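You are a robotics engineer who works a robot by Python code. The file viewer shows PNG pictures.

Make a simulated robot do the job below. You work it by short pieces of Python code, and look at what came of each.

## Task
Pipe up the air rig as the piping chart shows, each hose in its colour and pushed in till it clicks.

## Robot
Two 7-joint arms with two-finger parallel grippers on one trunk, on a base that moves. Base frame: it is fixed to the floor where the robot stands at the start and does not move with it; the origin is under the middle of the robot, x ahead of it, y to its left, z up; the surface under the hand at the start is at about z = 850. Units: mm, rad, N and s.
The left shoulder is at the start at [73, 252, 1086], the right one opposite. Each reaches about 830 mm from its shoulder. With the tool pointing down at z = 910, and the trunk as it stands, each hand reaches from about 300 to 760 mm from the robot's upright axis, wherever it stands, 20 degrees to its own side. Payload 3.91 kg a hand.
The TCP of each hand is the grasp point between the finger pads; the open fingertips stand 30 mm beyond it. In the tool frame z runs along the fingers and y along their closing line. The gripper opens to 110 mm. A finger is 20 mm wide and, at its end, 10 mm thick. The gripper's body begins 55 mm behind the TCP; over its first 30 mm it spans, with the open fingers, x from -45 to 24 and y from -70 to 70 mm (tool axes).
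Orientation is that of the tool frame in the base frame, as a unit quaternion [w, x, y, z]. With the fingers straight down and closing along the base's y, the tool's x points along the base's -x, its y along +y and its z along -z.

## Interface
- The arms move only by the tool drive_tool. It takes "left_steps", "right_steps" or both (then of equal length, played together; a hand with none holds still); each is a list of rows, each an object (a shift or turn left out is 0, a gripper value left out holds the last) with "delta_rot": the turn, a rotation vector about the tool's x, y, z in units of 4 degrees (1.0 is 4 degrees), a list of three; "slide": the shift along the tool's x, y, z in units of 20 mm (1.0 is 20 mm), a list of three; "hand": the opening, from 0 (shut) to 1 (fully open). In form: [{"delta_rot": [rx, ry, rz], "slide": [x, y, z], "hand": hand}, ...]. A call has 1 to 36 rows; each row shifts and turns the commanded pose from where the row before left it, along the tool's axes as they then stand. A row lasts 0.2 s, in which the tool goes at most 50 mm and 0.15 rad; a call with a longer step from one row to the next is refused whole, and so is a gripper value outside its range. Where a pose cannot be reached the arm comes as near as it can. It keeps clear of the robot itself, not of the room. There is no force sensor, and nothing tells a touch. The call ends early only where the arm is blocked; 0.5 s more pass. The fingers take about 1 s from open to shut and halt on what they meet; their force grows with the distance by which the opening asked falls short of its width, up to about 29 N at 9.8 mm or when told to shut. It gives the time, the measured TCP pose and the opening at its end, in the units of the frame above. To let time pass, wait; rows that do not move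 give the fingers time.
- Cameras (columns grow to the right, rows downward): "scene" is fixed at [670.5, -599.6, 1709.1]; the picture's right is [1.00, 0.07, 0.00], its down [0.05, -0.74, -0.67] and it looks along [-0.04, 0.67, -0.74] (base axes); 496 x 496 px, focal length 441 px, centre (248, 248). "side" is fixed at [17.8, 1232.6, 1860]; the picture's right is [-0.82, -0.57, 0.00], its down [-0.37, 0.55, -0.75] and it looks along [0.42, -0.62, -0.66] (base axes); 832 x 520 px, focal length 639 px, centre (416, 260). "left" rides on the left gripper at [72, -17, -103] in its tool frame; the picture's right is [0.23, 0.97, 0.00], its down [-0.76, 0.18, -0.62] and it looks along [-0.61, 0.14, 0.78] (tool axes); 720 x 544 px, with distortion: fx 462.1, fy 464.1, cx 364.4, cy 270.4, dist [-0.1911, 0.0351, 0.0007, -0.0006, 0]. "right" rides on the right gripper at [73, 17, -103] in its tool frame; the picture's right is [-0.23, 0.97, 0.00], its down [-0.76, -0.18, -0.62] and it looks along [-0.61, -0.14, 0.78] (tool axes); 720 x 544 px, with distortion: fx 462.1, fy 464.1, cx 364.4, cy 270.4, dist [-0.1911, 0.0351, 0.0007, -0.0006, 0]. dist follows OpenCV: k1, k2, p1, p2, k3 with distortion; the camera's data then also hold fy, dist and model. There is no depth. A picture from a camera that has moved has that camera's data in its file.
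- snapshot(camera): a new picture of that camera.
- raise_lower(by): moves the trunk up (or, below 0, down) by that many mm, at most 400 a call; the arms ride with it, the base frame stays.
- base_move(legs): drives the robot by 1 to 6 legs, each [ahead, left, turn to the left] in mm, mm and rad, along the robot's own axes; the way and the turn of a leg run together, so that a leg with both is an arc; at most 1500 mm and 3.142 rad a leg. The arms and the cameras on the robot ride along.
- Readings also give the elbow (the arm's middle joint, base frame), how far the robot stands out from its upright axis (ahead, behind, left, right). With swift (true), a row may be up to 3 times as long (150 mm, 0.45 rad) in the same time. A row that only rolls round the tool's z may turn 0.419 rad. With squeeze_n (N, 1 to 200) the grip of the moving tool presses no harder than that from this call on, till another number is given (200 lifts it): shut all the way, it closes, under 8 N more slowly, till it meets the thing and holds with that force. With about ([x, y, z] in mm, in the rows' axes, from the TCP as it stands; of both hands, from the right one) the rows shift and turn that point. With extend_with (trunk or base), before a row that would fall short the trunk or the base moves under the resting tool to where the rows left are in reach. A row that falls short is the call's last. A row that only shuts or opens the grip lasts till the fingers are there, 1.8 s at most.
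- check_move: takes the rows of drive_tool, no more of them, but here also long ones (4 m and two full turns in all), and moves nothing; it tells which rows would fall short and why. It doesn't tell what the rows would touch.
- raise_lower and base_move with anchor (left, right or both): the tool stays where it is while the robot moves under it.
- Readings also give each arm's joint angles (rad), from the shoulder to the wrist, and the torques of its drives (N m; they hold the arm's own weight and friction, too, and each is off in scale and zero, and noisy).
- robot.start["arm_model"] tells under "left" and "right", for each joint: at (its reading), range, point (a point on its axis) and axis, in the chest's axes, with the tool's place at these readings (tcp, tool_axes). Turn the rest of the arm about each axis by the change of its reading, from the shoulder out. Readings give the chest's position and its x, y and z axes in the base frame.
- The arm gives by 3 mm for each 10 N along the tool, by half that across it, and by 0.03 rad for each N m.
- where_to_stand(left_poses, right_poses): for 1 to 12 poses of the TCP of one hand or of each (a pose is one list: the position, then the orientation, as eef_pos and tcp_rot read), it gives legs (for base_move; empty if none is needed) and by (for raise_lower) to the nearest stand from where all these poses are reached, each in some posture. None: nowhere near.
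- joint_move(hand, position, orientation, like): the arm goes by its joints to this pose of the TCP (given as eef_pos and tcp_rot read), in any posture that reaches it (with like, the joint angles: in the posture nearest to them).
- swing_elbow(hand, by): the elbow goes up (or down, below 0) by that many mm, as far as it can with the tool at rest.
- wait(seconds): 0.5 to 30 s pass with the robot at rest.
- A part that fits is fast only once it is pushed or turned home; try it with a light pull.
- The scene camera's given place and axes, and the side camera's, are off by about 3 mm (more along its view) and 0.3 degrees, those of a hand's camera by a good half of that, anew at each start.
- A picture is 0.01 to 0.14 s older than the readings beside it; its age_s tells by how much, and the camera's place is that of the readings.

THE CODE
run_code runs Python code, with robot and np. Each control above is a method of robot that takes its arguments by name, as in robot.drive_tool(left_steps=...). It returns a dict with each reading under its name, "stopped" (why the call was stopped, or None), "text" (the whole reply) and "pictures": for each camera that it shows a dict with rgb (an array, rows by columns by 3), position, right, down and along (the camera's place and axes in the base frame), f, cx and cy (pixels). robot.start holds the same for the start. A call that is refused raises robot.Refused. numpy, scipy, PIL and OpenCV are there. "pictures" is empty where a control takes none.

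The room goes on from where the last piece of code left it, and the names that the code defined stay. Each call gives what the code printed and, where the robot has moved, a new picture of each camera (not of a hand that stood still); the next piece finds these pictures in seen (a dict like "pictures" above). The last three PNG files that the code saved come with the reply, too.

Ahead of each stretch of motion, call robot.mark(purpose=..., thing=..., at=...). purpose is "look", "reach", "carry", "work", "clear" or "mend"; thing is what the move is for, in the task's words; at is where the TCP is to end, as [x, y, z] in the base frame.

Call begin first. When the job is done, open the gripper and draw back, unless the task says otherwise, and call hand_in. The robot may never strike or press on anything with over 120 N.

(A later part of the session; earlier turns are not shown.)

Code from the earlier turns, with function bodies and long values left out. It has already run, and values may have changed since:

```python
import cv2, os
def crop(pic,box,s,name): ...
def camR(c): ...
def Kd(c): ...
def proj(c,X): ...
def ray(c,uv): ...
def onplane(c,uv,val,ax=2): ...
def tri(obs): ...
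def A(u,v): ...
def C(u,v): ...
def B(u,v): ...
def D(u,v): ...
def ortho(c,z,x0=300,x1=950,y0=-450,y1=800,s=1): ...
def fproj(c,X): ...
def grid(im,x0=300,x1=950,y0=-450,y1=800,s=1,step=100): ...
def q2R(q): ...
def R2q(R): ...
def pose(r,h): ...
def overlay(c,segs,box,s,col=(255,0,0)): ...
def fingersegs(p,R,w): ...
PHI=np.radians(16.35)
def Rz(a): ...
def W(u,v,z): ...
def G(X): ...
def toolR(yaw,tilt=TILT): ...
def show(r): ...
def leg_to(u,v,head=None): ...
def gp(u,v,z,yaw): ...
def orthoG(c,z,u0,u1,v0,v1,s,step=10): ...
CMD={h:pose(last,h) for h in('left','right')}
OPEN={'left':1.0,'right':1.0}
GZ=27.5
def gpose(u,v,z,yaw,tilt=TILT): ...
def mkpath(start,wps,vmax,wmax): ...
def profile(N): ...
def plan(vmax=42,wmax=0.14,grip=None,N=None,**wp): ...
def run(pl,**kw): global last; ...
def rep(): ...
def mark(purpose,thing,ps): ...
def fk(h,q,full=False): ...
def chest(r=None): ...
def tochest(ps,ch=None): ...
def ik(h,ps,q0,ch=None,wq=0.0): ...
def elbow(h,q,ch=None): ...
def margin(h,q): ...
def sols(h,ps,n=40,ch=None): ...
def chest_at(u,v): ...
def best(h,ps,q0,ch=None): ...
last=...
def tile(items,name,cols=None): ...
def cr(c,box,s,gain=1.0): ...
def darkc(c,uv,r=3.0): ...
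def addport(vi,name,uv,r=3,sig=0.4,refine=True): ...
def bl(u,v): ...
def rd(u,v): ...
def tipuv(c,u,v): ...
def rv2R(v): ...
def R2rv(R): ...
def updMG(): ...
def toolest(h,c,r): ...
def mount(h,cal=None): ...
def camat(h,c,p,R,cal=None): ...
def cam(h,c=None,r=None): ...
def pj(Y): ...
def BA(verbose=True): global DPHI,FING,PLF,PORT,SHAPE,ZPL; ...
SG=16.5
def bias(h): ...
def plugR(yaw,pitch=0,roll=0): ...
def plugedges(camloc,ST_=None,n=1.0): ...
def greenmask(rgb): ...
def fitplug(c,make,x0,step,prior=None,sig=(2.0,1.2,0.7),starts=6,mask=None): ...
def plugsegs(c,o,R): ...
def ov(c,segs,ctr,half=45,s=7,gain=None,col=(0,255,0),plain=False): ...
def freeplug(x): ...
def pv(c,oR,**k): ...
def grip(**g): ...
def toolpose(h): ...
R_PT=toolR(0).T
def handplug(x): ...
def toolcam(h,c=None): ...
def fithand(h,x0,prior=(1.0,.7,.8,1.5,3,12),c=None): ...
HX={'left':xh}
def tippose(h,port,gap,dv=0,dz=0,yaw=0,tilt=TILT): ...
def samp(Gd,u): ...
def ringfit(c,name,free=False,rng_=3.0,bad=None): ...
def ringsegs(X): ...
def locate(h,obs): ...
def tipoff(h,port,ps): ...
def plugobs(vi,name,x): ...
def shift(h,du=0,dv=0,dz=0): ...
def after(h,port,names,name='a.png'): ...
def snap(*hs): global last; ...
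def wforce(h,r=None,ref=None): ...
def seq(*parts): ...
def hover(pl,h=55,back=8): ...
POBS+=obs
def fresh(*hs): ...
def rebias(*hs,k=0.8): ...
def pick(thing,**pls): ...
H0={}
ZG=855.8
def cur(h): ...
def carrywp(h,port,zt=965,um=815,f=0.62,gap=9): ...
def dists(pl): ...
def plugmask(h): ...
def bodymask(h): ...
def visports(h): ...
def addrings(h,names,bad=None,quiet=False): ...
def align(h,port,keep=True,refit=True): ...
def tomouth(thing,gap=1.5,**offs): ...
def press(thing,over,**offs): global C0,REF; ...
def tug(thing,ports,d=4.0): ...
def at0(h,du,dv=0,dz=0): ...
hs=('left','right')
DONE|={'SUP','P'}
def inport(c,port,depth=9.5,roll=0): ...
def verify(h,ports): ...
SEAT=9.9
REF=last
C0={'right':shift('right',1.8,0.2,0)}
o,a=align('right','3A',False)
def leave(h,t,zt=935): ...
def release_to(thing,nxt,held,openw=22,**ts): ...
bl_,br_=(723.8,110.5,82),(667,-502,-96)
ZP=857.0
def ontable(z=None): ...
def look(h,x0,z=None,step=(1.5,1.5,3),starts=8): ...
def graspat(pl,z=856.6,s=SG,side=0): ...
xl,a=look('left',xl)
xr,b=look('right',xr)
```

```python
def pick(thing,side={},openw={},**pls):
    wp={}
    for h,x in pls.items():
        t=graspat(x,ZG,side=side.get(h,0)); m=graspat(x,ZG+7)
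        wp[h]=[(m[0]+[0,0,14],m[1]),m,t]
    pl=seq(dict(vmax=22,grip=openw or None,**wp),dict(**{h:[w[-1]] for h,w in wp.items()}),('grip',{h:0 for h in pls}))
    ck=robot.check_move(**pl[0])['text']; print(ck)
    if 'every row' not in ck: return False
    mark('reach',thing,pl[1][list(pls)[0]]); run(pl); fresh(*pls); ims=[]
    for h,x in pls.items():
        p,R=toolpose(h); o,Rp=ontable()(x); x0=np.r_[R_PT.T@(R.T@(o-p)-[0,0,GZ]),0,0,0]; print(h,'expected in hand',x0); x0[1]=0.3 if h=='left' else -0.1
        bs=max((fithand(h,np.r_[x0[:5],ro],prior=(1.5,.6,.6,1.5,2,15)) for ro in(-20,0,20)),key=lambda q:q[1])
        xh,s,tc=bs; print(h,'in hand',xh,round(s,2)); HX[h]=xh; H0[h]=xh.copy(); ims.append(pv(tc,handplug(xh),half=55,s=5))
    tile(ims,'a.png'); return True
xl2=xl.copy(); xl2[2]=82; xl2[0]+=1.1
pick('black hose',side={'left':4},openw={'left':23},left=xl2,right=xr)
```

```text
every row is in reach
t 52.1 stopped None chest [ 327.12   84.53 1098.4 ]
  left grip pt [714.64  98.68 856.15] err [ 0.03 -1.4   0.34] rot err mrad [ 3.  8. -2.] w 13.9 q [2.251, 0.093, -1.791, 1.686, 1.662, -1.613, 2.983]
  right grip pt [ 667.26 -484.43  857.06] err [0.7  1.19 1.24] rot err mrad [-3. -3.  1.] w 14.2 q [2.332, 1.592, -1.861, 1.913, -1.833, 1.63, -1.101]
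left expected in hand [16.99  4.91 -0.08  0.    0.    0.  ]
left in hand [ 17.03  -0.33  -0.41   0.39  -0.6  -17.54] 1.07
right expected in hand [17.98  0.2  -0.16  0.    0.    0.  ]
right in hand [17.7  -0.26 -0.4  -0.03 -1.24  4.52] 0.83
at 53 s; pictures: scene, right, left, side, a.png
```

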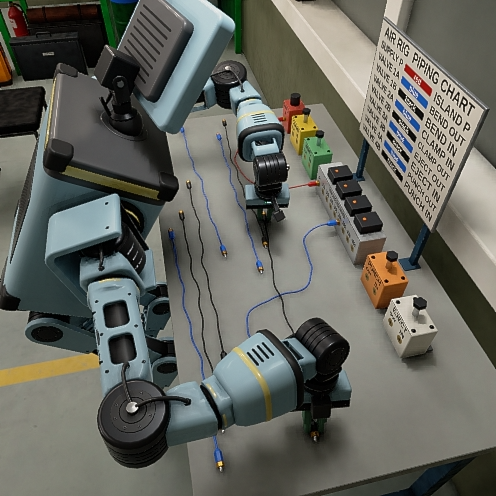

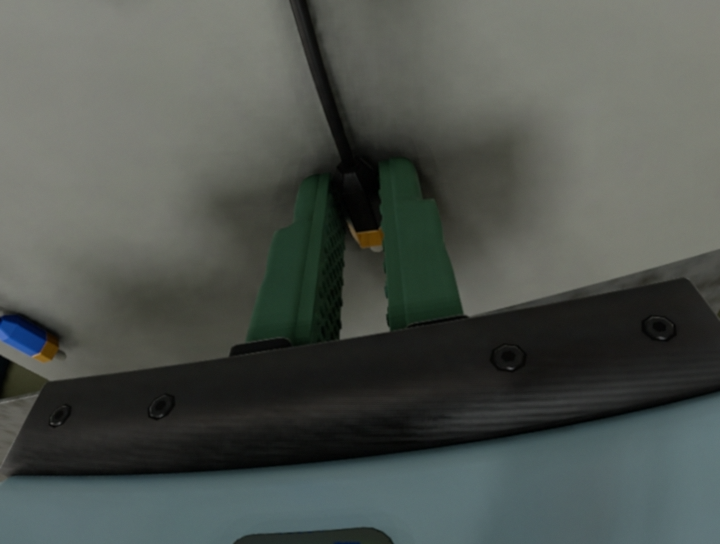

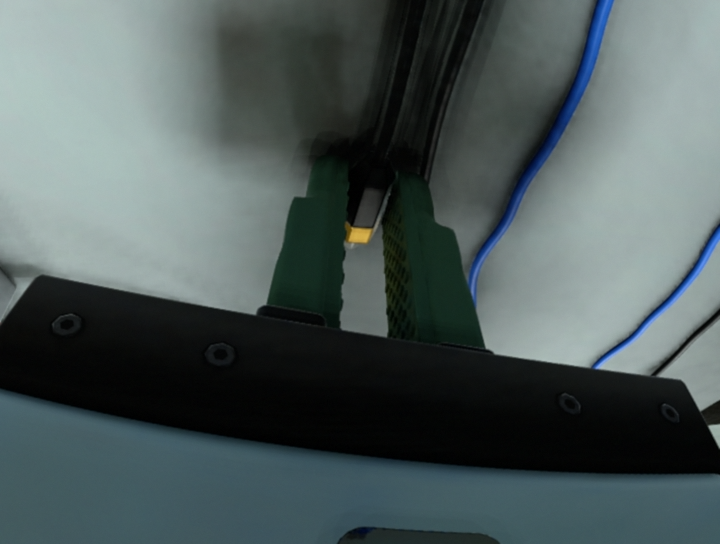

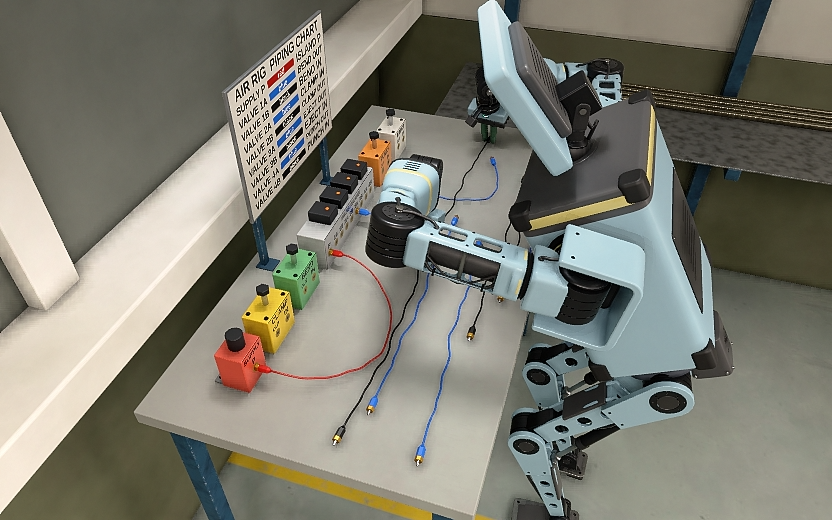

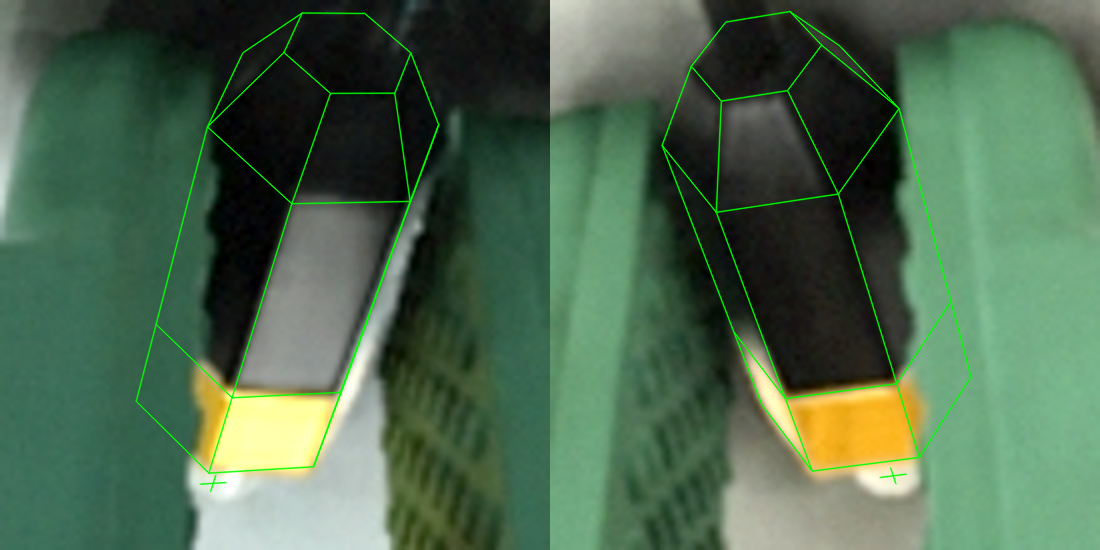

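```python
LAT={'left':(0.45,0.8),'right':(-0.2,-0.4)}
def refit(h,x0=None,pa=1.0):
    x0=np.array(H0[h] if x0 is None else x0); x0[1],x0[3]=LAT[h]
    return max((fithand(h,np.r_[x0[:5],x0[5]+ro],prior=(pa,.25,.5,.5,2,15)) for ro in(-12,0,12)),key=lambda q:q[1])
for h in hs: xh,s,tc=refit(h); print(h,xh,s); HX[h]=xh; H0[h]=xh.copy()
def align(h,port,keep=True,refit_=True):
    if refit_:
        xh,s,tc=refit(h); print(h,'in hand',xh,'at grasp',H0[h],round(s,2)); HX[h]=xh
    obs=addrings(h,visports(h),plugmask(h)|bodymask(h)); ps=locate(h,obs) if obs else toolpose(h)
    if keep: POBS.extend(obs)
    off=tipoff(h,port,ps); c=camat(h,seen[h],*ps); o,Rp=handplug(HX[h]); oR=(ps[0]+ps[1]@o,ps[1]@Rp)
    print('  tool-cmd',G(ps[0]-CMD[h][0]))
    return off,[ov(c,plugsegs(c,*oR)+ringsegs(PORT[port]),oR[0]-3*oR[1][:,0],half=65,s=5),ov(c,[],oR[0]-3*oR[1][:,0],half=65,s=5)]
def carrywp(h,port,zt=1005,gap=8,pre=()):
    a=cur(h); pv_=PORT[port][1]; dv=pv_-a[1]; inw=-1 if h=='left' else 1
    wp=[gpose(*q) for q in pre] or [gpose(a[0]+2,a[1]+inw*6,a[2]+45,a[3]*0.94)]
    u0=pre[-1][0] if pre else a[0]
    return wp+[gpose(u0+(810-u0)*.5,a[1]+dv*.4,zt-12,a[3]*0.58),gpose(812,a[1]+dv*.86,zt,a[3]*0.18),gpose(843,pv_,915,0),tippose(h,port,gap)]
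def carry(thing,ports,**k):
    pl=plan(vmax=44,**{h:carrywp(h,p_,**k) for h,p_ in ports.items()})
    d=dists(pl); print('rows',len(d),'max dist',d[:,6].max(),'min',d[:,6].min()); ck=robot.check_move(**pl[0])['text']; print(ck)
    if 'every row' not in ck: return None
    mark('carry',thing,pl[1][list(ports)[0]]); run(pl); fresh(*ports); return measure(ports)
def measure(ports,keep=True,refit_=True):
    offs={}; ims=[]
    for h,p_ in ports.items(): offs[h],a=align(h,p_,keep,refit_); ims+=a
    tile(ims,'a.png',2); return offs
ports={'right':'2B','left':'CLout'}
offs=carry('black hose',ports)
```

```text
left [ 16.97   0.44  -0.63   0.88  -1.38 -10.42] 1.0258007646905996
right [17.58 -0.3  -0.46 -0.25 -1.71  4.18] 0.8042745349311682
rows 18 max dist 583.0 min 396.0
every row is in reach
t 56.8 stopped None chest [ 327.58   84.29 1098.8 ]
  left grip pt [861.65 434.46 889.87] err [ 0.74 -0.76 -0.38] rot err mrad [ 4. -4.  1.] w 13.8 q [2.215, 0.991, -1.689, 1.679, 1.457, -1.335, 0.696]
  right grip pt [862.75  40.91 889.86] err [ 2.41  2.06 -0.27] rot err mrad [-3. -3. -2.] w 13.9 q [2.241, 0.304, -1.724, 1.529, -1.689, 1.381, -1.883]
right in hand [17.78 -0.17 -0.7  -0.29 -2.11  7.08] at grasp [17.58 -0.3  -0.46 -0.25 -1.71  4.18] 0.89
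  right rings: 1A[-0.4  0.5] q2.1 v1.0/1.0; 1B[-0.4  0.5] q2.1 v1.0/1.0; 2A[-0.4  0.5] q2.4 v1.0/0.7; 2B[-0.6  0.6] q2.1 v0.7/0.4; 3B[-0.5  0.5] q2.1 v1.0/1.0; 4A[-0.6  0.4] q2.1 v1.0/1.0; 4B[-0.6  0.5] q1.9 v1.0/1.0
 locate [ 0.11  0.45 -0.56] [0.02 0.19 0.17] res 0.25
right 2B tip offset (u,v,z) [-5.35  1.99 -0.05] yaw -0.4 pitch -1.9
  tool-cmd [2.38 2.03 0.15]
left in hand [ 17.3    0.21  -0.97   0.74  -0.52 -13.84] at grasp [ 16.97   0.44  -0.63   0.88  -1.38 -10.42] 1.11
  left rings: CLout[0.4 0.9] q2.1 v0.5/0.4; CLin[0.3 0.8] q1.9 v1.0/1.0; BEout[0.4 0.5] q2.2 v1.0/0.8
 locate [-0.2  -0.29 -0.57] [-0.78  0.04  0.47] res 0.5
left CLout tip offset (u,v,z) [-6.98 -1.09 -0.23] yaw 0.8 pitch -0.3
  tool-cmd [ 0.6  -0.98 -0.14]
at 57 s; pictures: scene, right, left, side, a.png
```

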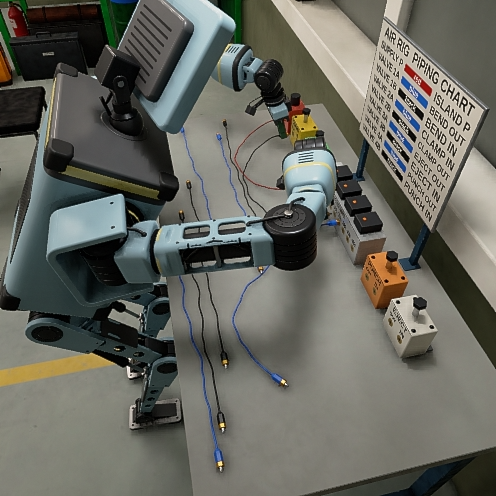

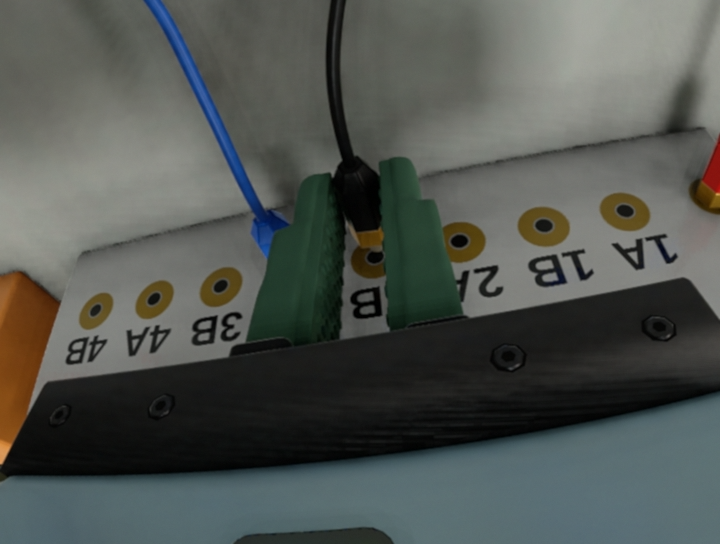

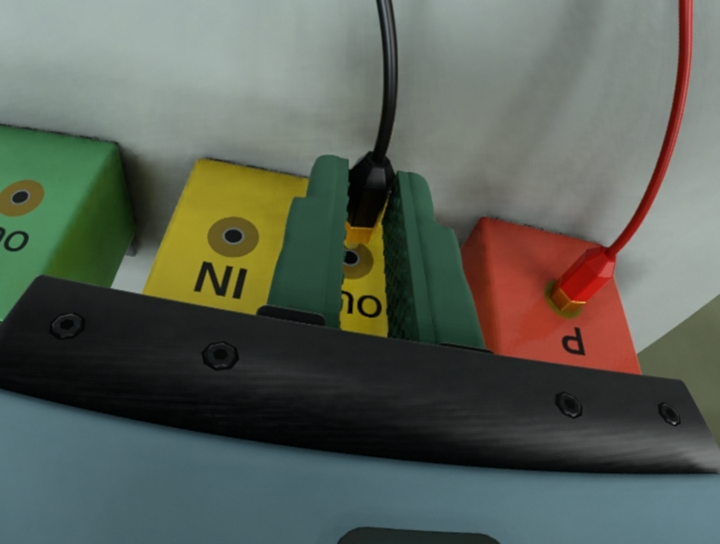

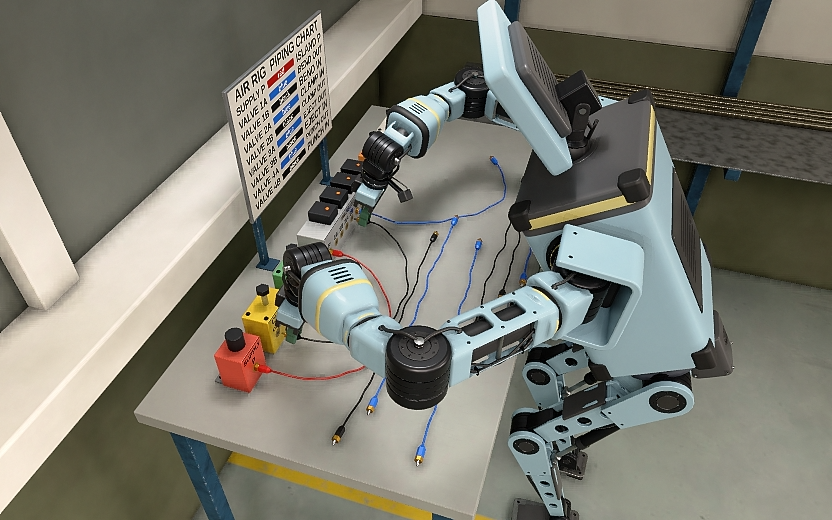

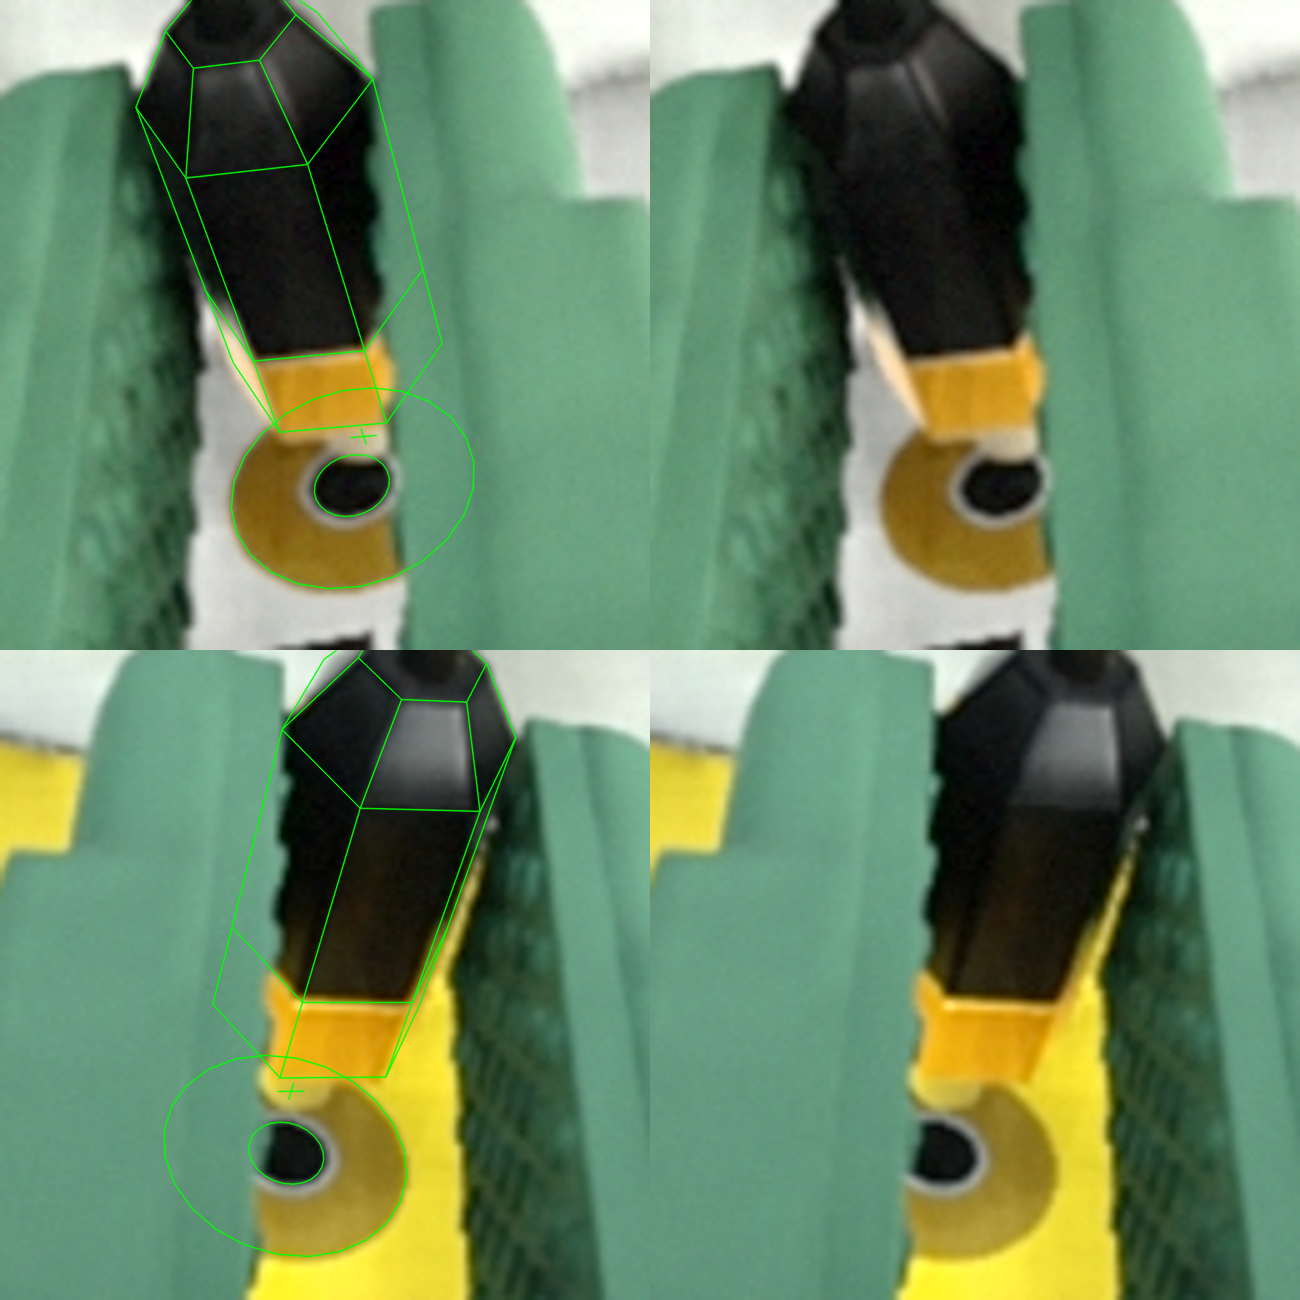

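```python
AIM={'left':np.array([0,0.4,-0.5]),'right':np.array([0,-0.3,-0.35])}
def press(thing,over,**offs):
    global REF,C0
    REF=last; wp={}; C0={}
    for h,o in offs.items():
        d=AIM[h]-o; C0[h]=shift(h,d[0]+SEAT,d[1],d[2])
        wp[h]=[shift(h,max(0.4,d[0]-2),d[1],d[2]),shift(h,d[0]+SEAT+over,d[1],d[2])]
    pl=plan(vmax=4.5,**wp); mark('work',thing,C0[list(offs)[0]]); run(pl); fresh(*offs)
    print('force',{h:round(wforce(h,last,REF),1) for h in offs})
def home(thing,ports,offs):
    press(thing,10.5 if len(ports)==2 else 8.5,**offs); o=measure(ports,False)
    if all(v[0]>9.2 for v in o.values()):
        os.replace('a.png','b.png'); tug(thing,ports,3.3)
    else: print('NOT HOME')
home('black hose',ports,offs)
```

```text
t 59.0 stopped None chest [ 323.2    84.64 1098.6 ]
  left grip pt [879.27 435.78 889.28] err [-8.31 -0.85 -0.5 ] rot err mrad [ 3. 22. -4.] w 13.8 q [2.199, 0.925, -1.676, 1.552, 1.489, -1.353, 0.627]
  right grip pt [878.61  38.81 889.93] err [-7.    2.17  0.23] rot err mrad [-1. 15.  2.] w 13.9 q [2.225, 0.281, -1.717, 1.424, -1.663, 1.379, -1.97]
force {'right': 13.5, 'left': 25.6}
right in hand [17.67 -0.36 -0.6  -0.33 -2.18  4.7 ] at grasp [17.58 -0.3  -0.46 -0.25 -1.71  4.18] 0.91
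  right rings: 1A[ 0.6 -0. ] q2.1 v1.0/1.0; 1B[ 0.5 -0. ] q2.1 v1.0/1.0; 2A[ 0.5 -0.1] q2.4 v1.0/0.8; 2B[0.6 0.5] q1.1 v0.0/0.3 SKIP; 3B[ 0.3 -0.2] q2.2 v1.0/1.0; 4A[ 0.2 -0.2] q2.2 v1.0/1.0; 4B[ 0.2 -0.2] q1.9 v1.0/1.0
 locate [ 0.18 -0.45 -0.06] [-0.35 -0.14  0.35] res 0.14
right 2B tip offset (u,v,z) [10.35 -0.48 -1.43] yaw -0.2 pitch -3.1
  tool-cmd [-7.05  1.89 -0.37]
left in hand [16.92  0.51 -0.88  0.67 -1.25 -6.63] at grasp [ 16.97   0.44  -0.63   0.88  -1.38 -10.42] 1.12
  left rings: CLout[0.4 0.7] q1.1 v0.0/0.3 SKIP; CLin[ 0.5 -0.3] q1.9 v1.0/1.0
 locate [ 0.08 -0.51  0.21] [-0.18 -0.12 -0.08] res 0.16
left CLout tip offset (u,v,z) [ 9.97  0.59 -0.92] yaw 0.5 pitch -2.6
  tool-cmd [-8.7  -0.89  0.38]
t 59.9 stopped None chest [ 329.87   85.71 1095.4 ]
  left grip pt [878.94 435.99 889.75] err [ 4.5  -0.66 -0.2 ] rot err mrad [ 3. -2.  0.] w 13.8 q [2.236, 0.955, -1.709, 1.607, 1.48, -1.323, 0.658]
  right grip pt [879.05  38.3  888.69] err [ 6.63  1.59 -1.17] rot err mrad [ 2. -8. -2.] w 13.9 q [2.269, 0.293, -1.761, 1.482, -1.662, 1.342, -1.92]
force {'right': -7.7, 'left': -1.7}
  right rings: 1A[-1.1  0.9] q2.1 v1.0/1.0; 1B[-1.   0.8] q2.1 v1.0/1.0; 2A[-0.8  0.7] q2.5 v1.0/0.8; 2B[-0.7  1.2] q1.2 v0.0/0.3 SKIP; 3B[-0.6  0.6] q2.2 v1.0/1.0; 4A[-0.5  0.6] q2.2 v1.0/1.0; 4B[-0.5  0.5] q1.9 v1.0/1.0
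 locate [-0.39  0.78 -0.36] [-0.48  0.04  1.02] res 0.16
right 2B tip offset (u,v,z) [ 9.97 -0.52 -1.29] yaw -0.4 pitch -1.6
  tool-cmd [ 5.67  1.84 -1.12]
  left rings: CLout[0.5 0.9] q1.1 v0.0/0.3 SKIP; CLin[0.8 0.1] q1.9 v1.0/1.0
 locate [-0.16 -0.73  0.  ] [-0.18 -0.01 -0.22] res 0.21
left CLout tip offset (u,v,z) [10.07  0.58 -0.88] yaw 0.7 pitch -1.1
  tool-cmd [ 4.49 -0.99 -0.45]
at 60 s; pictures: scene, right, left, side, b.png, a.png
```

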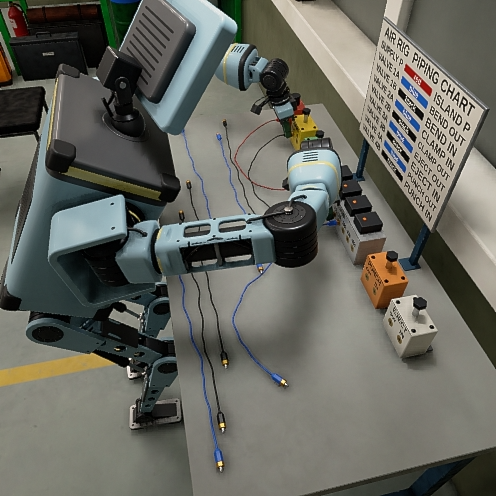

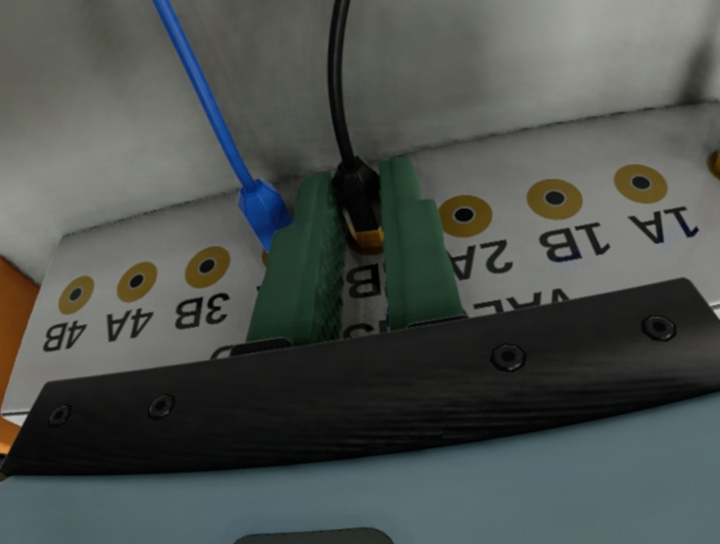

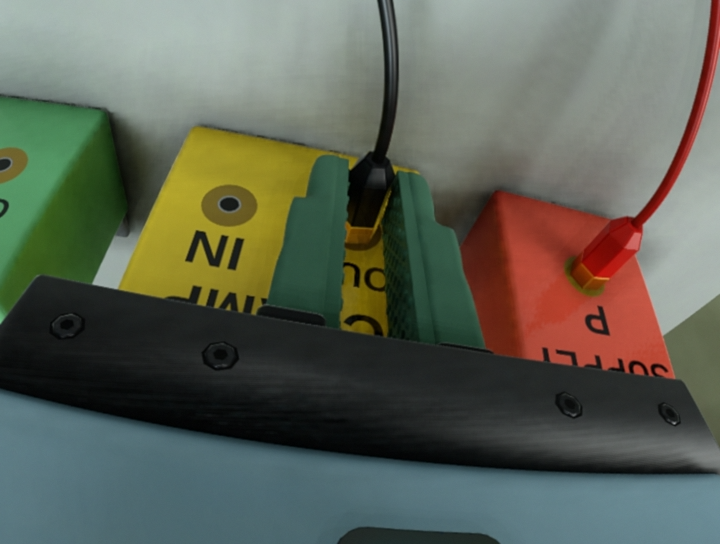

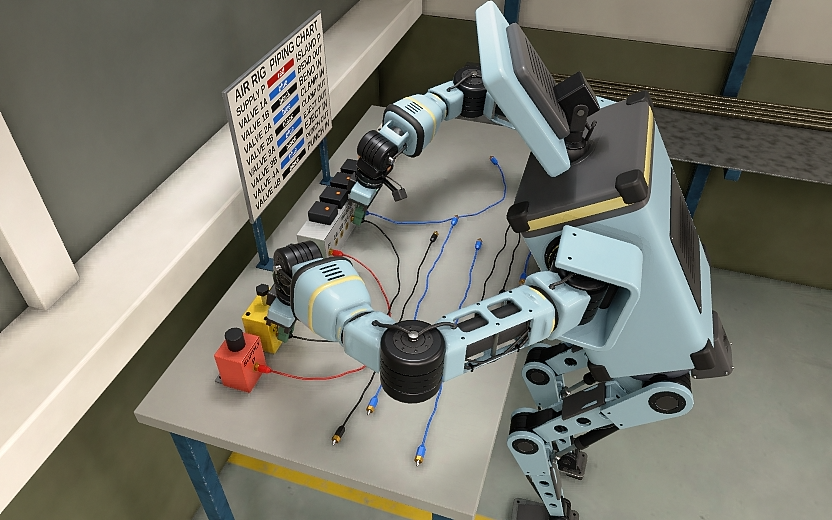

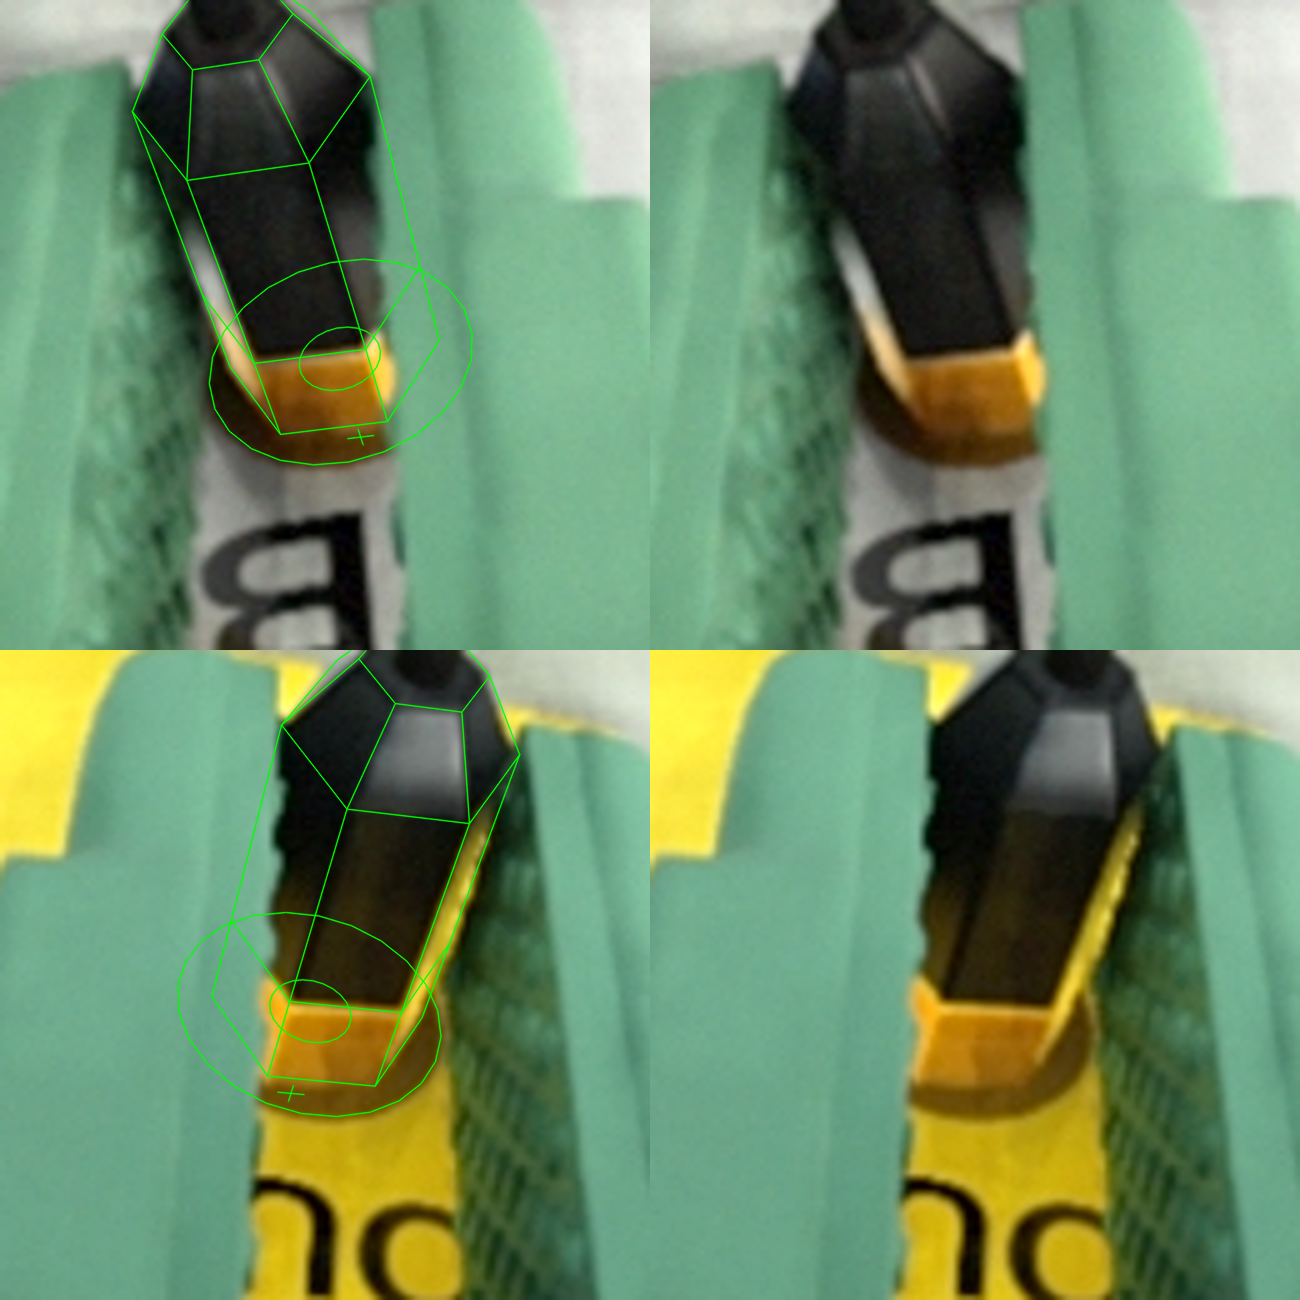

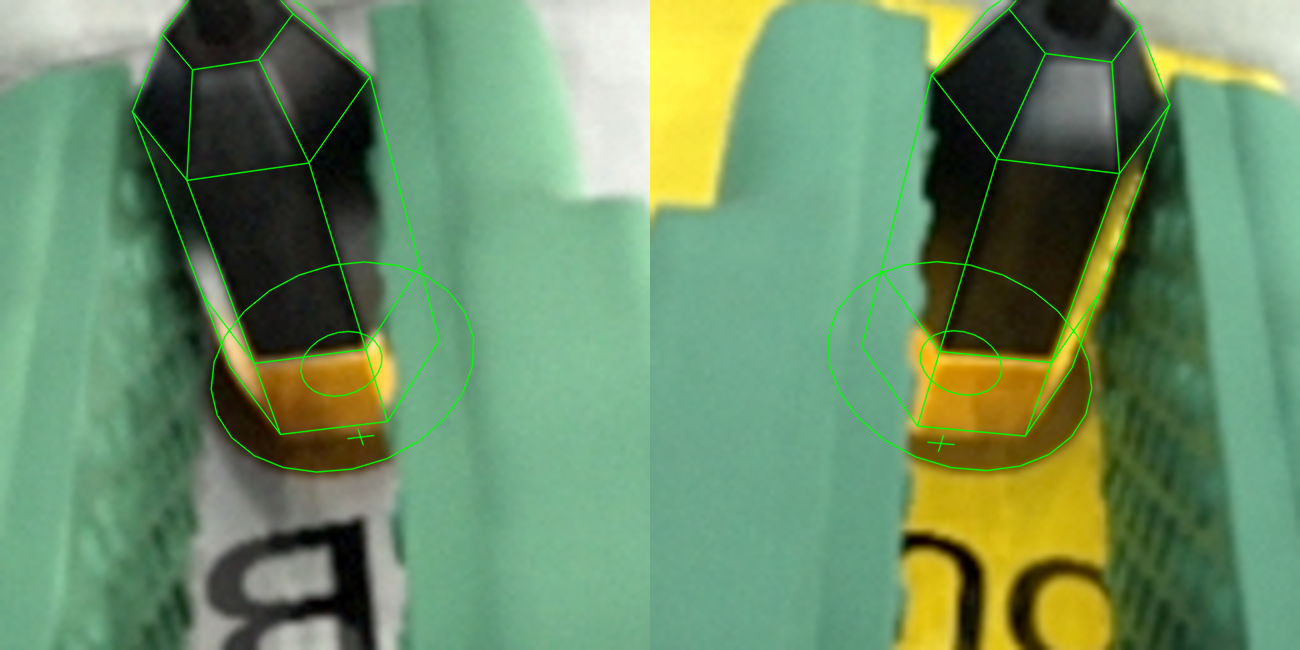

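```python
def letgo(thing,ports,w=22):
    mark('clear',thing,CMD[list(ports)[0]]); run(seq(('grip',{h:w for h in ports}))); DONE.update(ports.values()); fresh(*ports); ims=[]
    for h,p_ in ports.items():
        obs=addrings(h,visports(h),bodymask(h),quiet=True); ps=locate(h,obs) if obs else toolpose(h)
        ims+=list(inport(camat(h,seen[h],*ps),p_,9.5,HX[h][5]))
    tile(ims,'a.png',2)
def top(name='b.png'):
    snap('scene','side'); tile([orthoG(seen['scene'],853,430,930,-560,680,1.1,100),orthoG(seen['side'],853,430,930,-560,680,1.1,100)],name,1)
letgo('black hose',ports); top()
```

```text
t 60.6 stopped None chest [ 328.13   84.76 1095.8 ]
  left grip pt [877.02 435.31 890.97] err [ 2.53 -1.34  1.  ] rot err mrad [ 2. -4.  0.] w 22.0 q [2.236, 0.956, -1.709, 1.611, 1.48, -1.325, 0.66]
  right grip pt [873.03  36.81 890.75] err [0.77 0.08 0.93] rot err mrad [ 3. -2. -2.] w 22.1 q [2.271, 0.3, -1.758, 1.491, -1.653, 1.347, -1.922]
 locate [ 0.04  0.51 -1.12] [0.53 0.45 0.69] res 0.27
2B depth,v,z,yaw,pitch,roll [ 9.39 -0.19 -0.09  0.6   0.    4.25] 1.31
 locate [ 0.13 -0.4   0.25] [-0.16 -0.14 -0.05] res 0.14
CLout depth,v,z,yaw,pitch,roll [ 9.9  -0.07 -0.11 -0.31 -0.02 -9.74] 1.54
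at 61 s; pictures: scene, right, left, side, a.png, b.png
```

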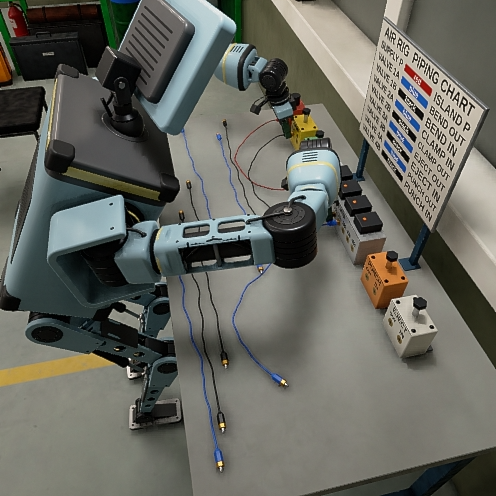

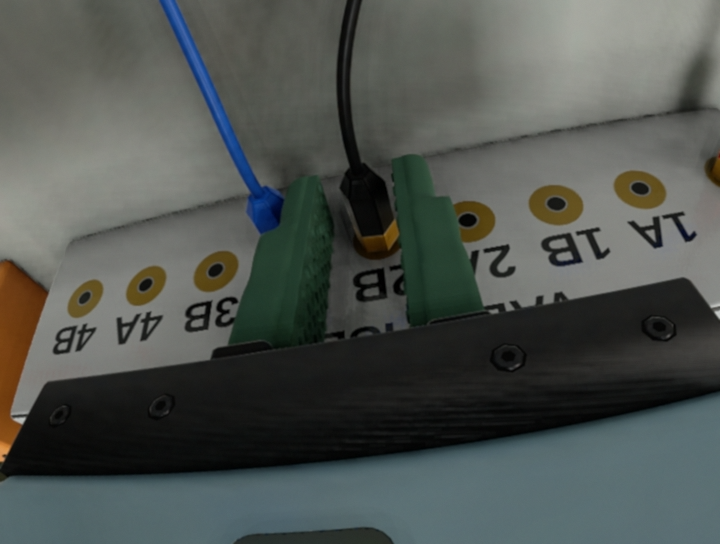

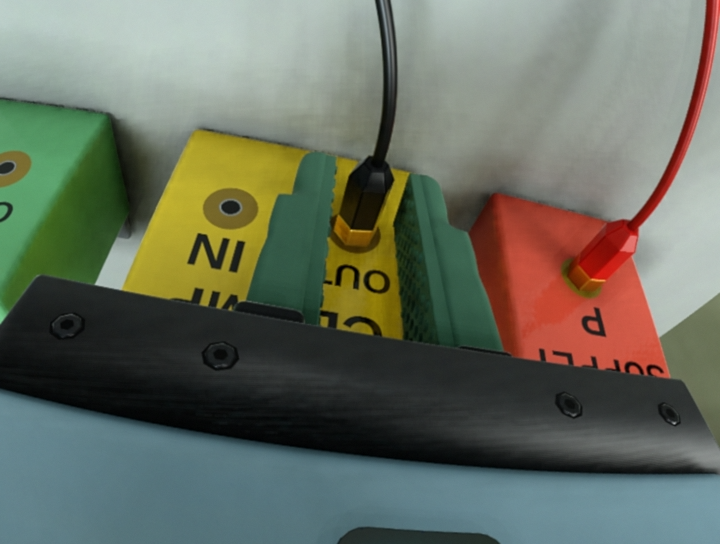

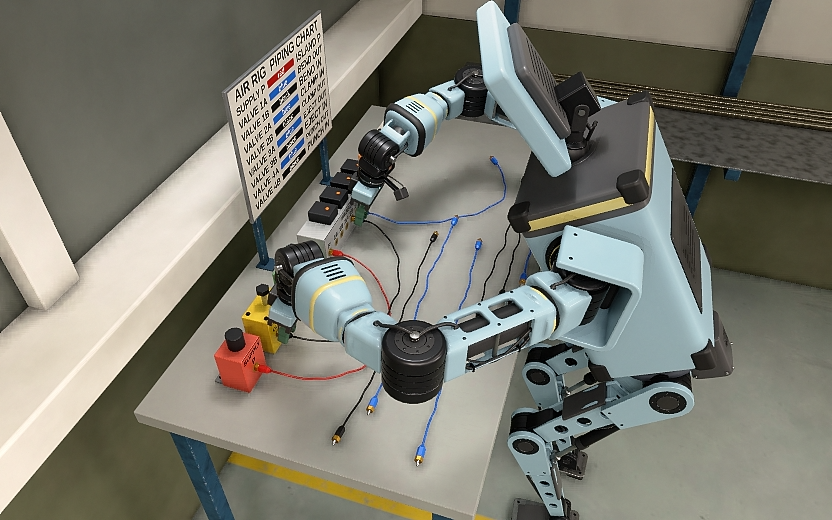

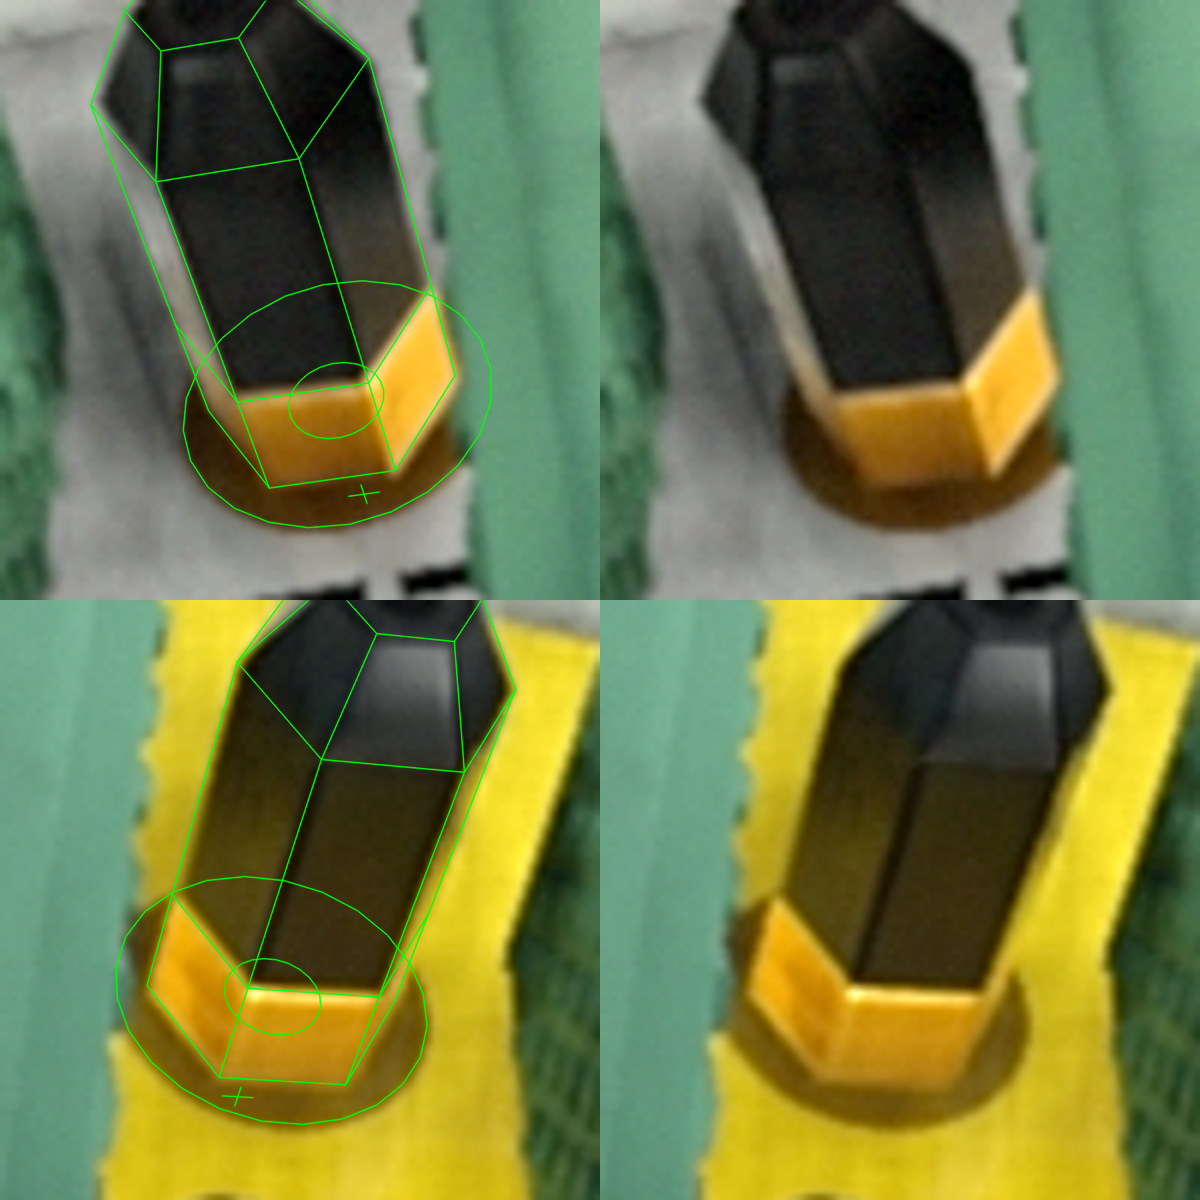

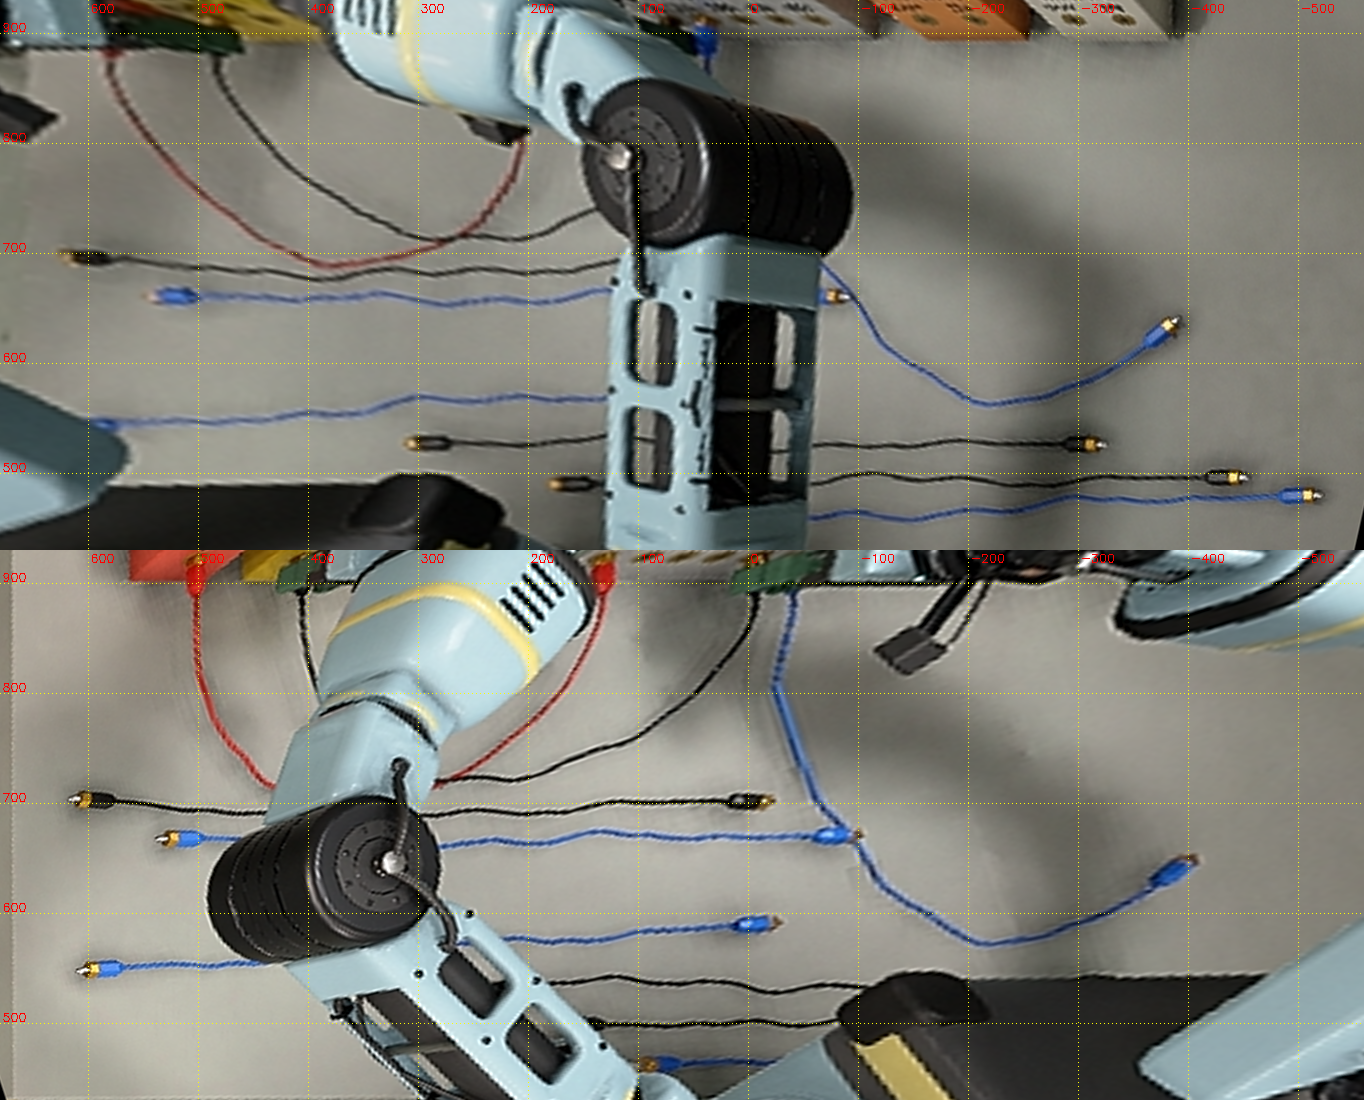

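```python
br_=(636,-387,-53); bl_=(696,615,87)
if release_to('black hose','blue hose',[],right=hover(br_),left=hover(bl_)):
    xl,a=look('left',bl_); xr,b=look('right',br_); tile([a,b],'a.png'); top()
```

```text
every row is in reach
t 63.8 stopped None chest [ 327.28   84.7  1094.2 ]
  left grip pt [696.67 590.3  912.04] err [ 1.98 -0.26  0.44] rot err mrad [1. 0. 2.] w 32.2 q [2.379, 1.428, -1.752, 1.969, 1.403, -1.754, 2.019]
  right grip pt [ 623.   -366.57  912.14] err [1.64 0.81 0.54] rot err mrad [ 2. -4. -2.] w 32.0 q [2.464, 1.703, -1.759, 2.403, -1.745, 1.726, -1.532]
left plug [696.32 613.58  86.62  -2.18] 1.54
right plug [ 637.35 -387.51  -50.52    8.02] 1.52
at 64 s; pictures: scene, right, left, side, a.png, b.png
```

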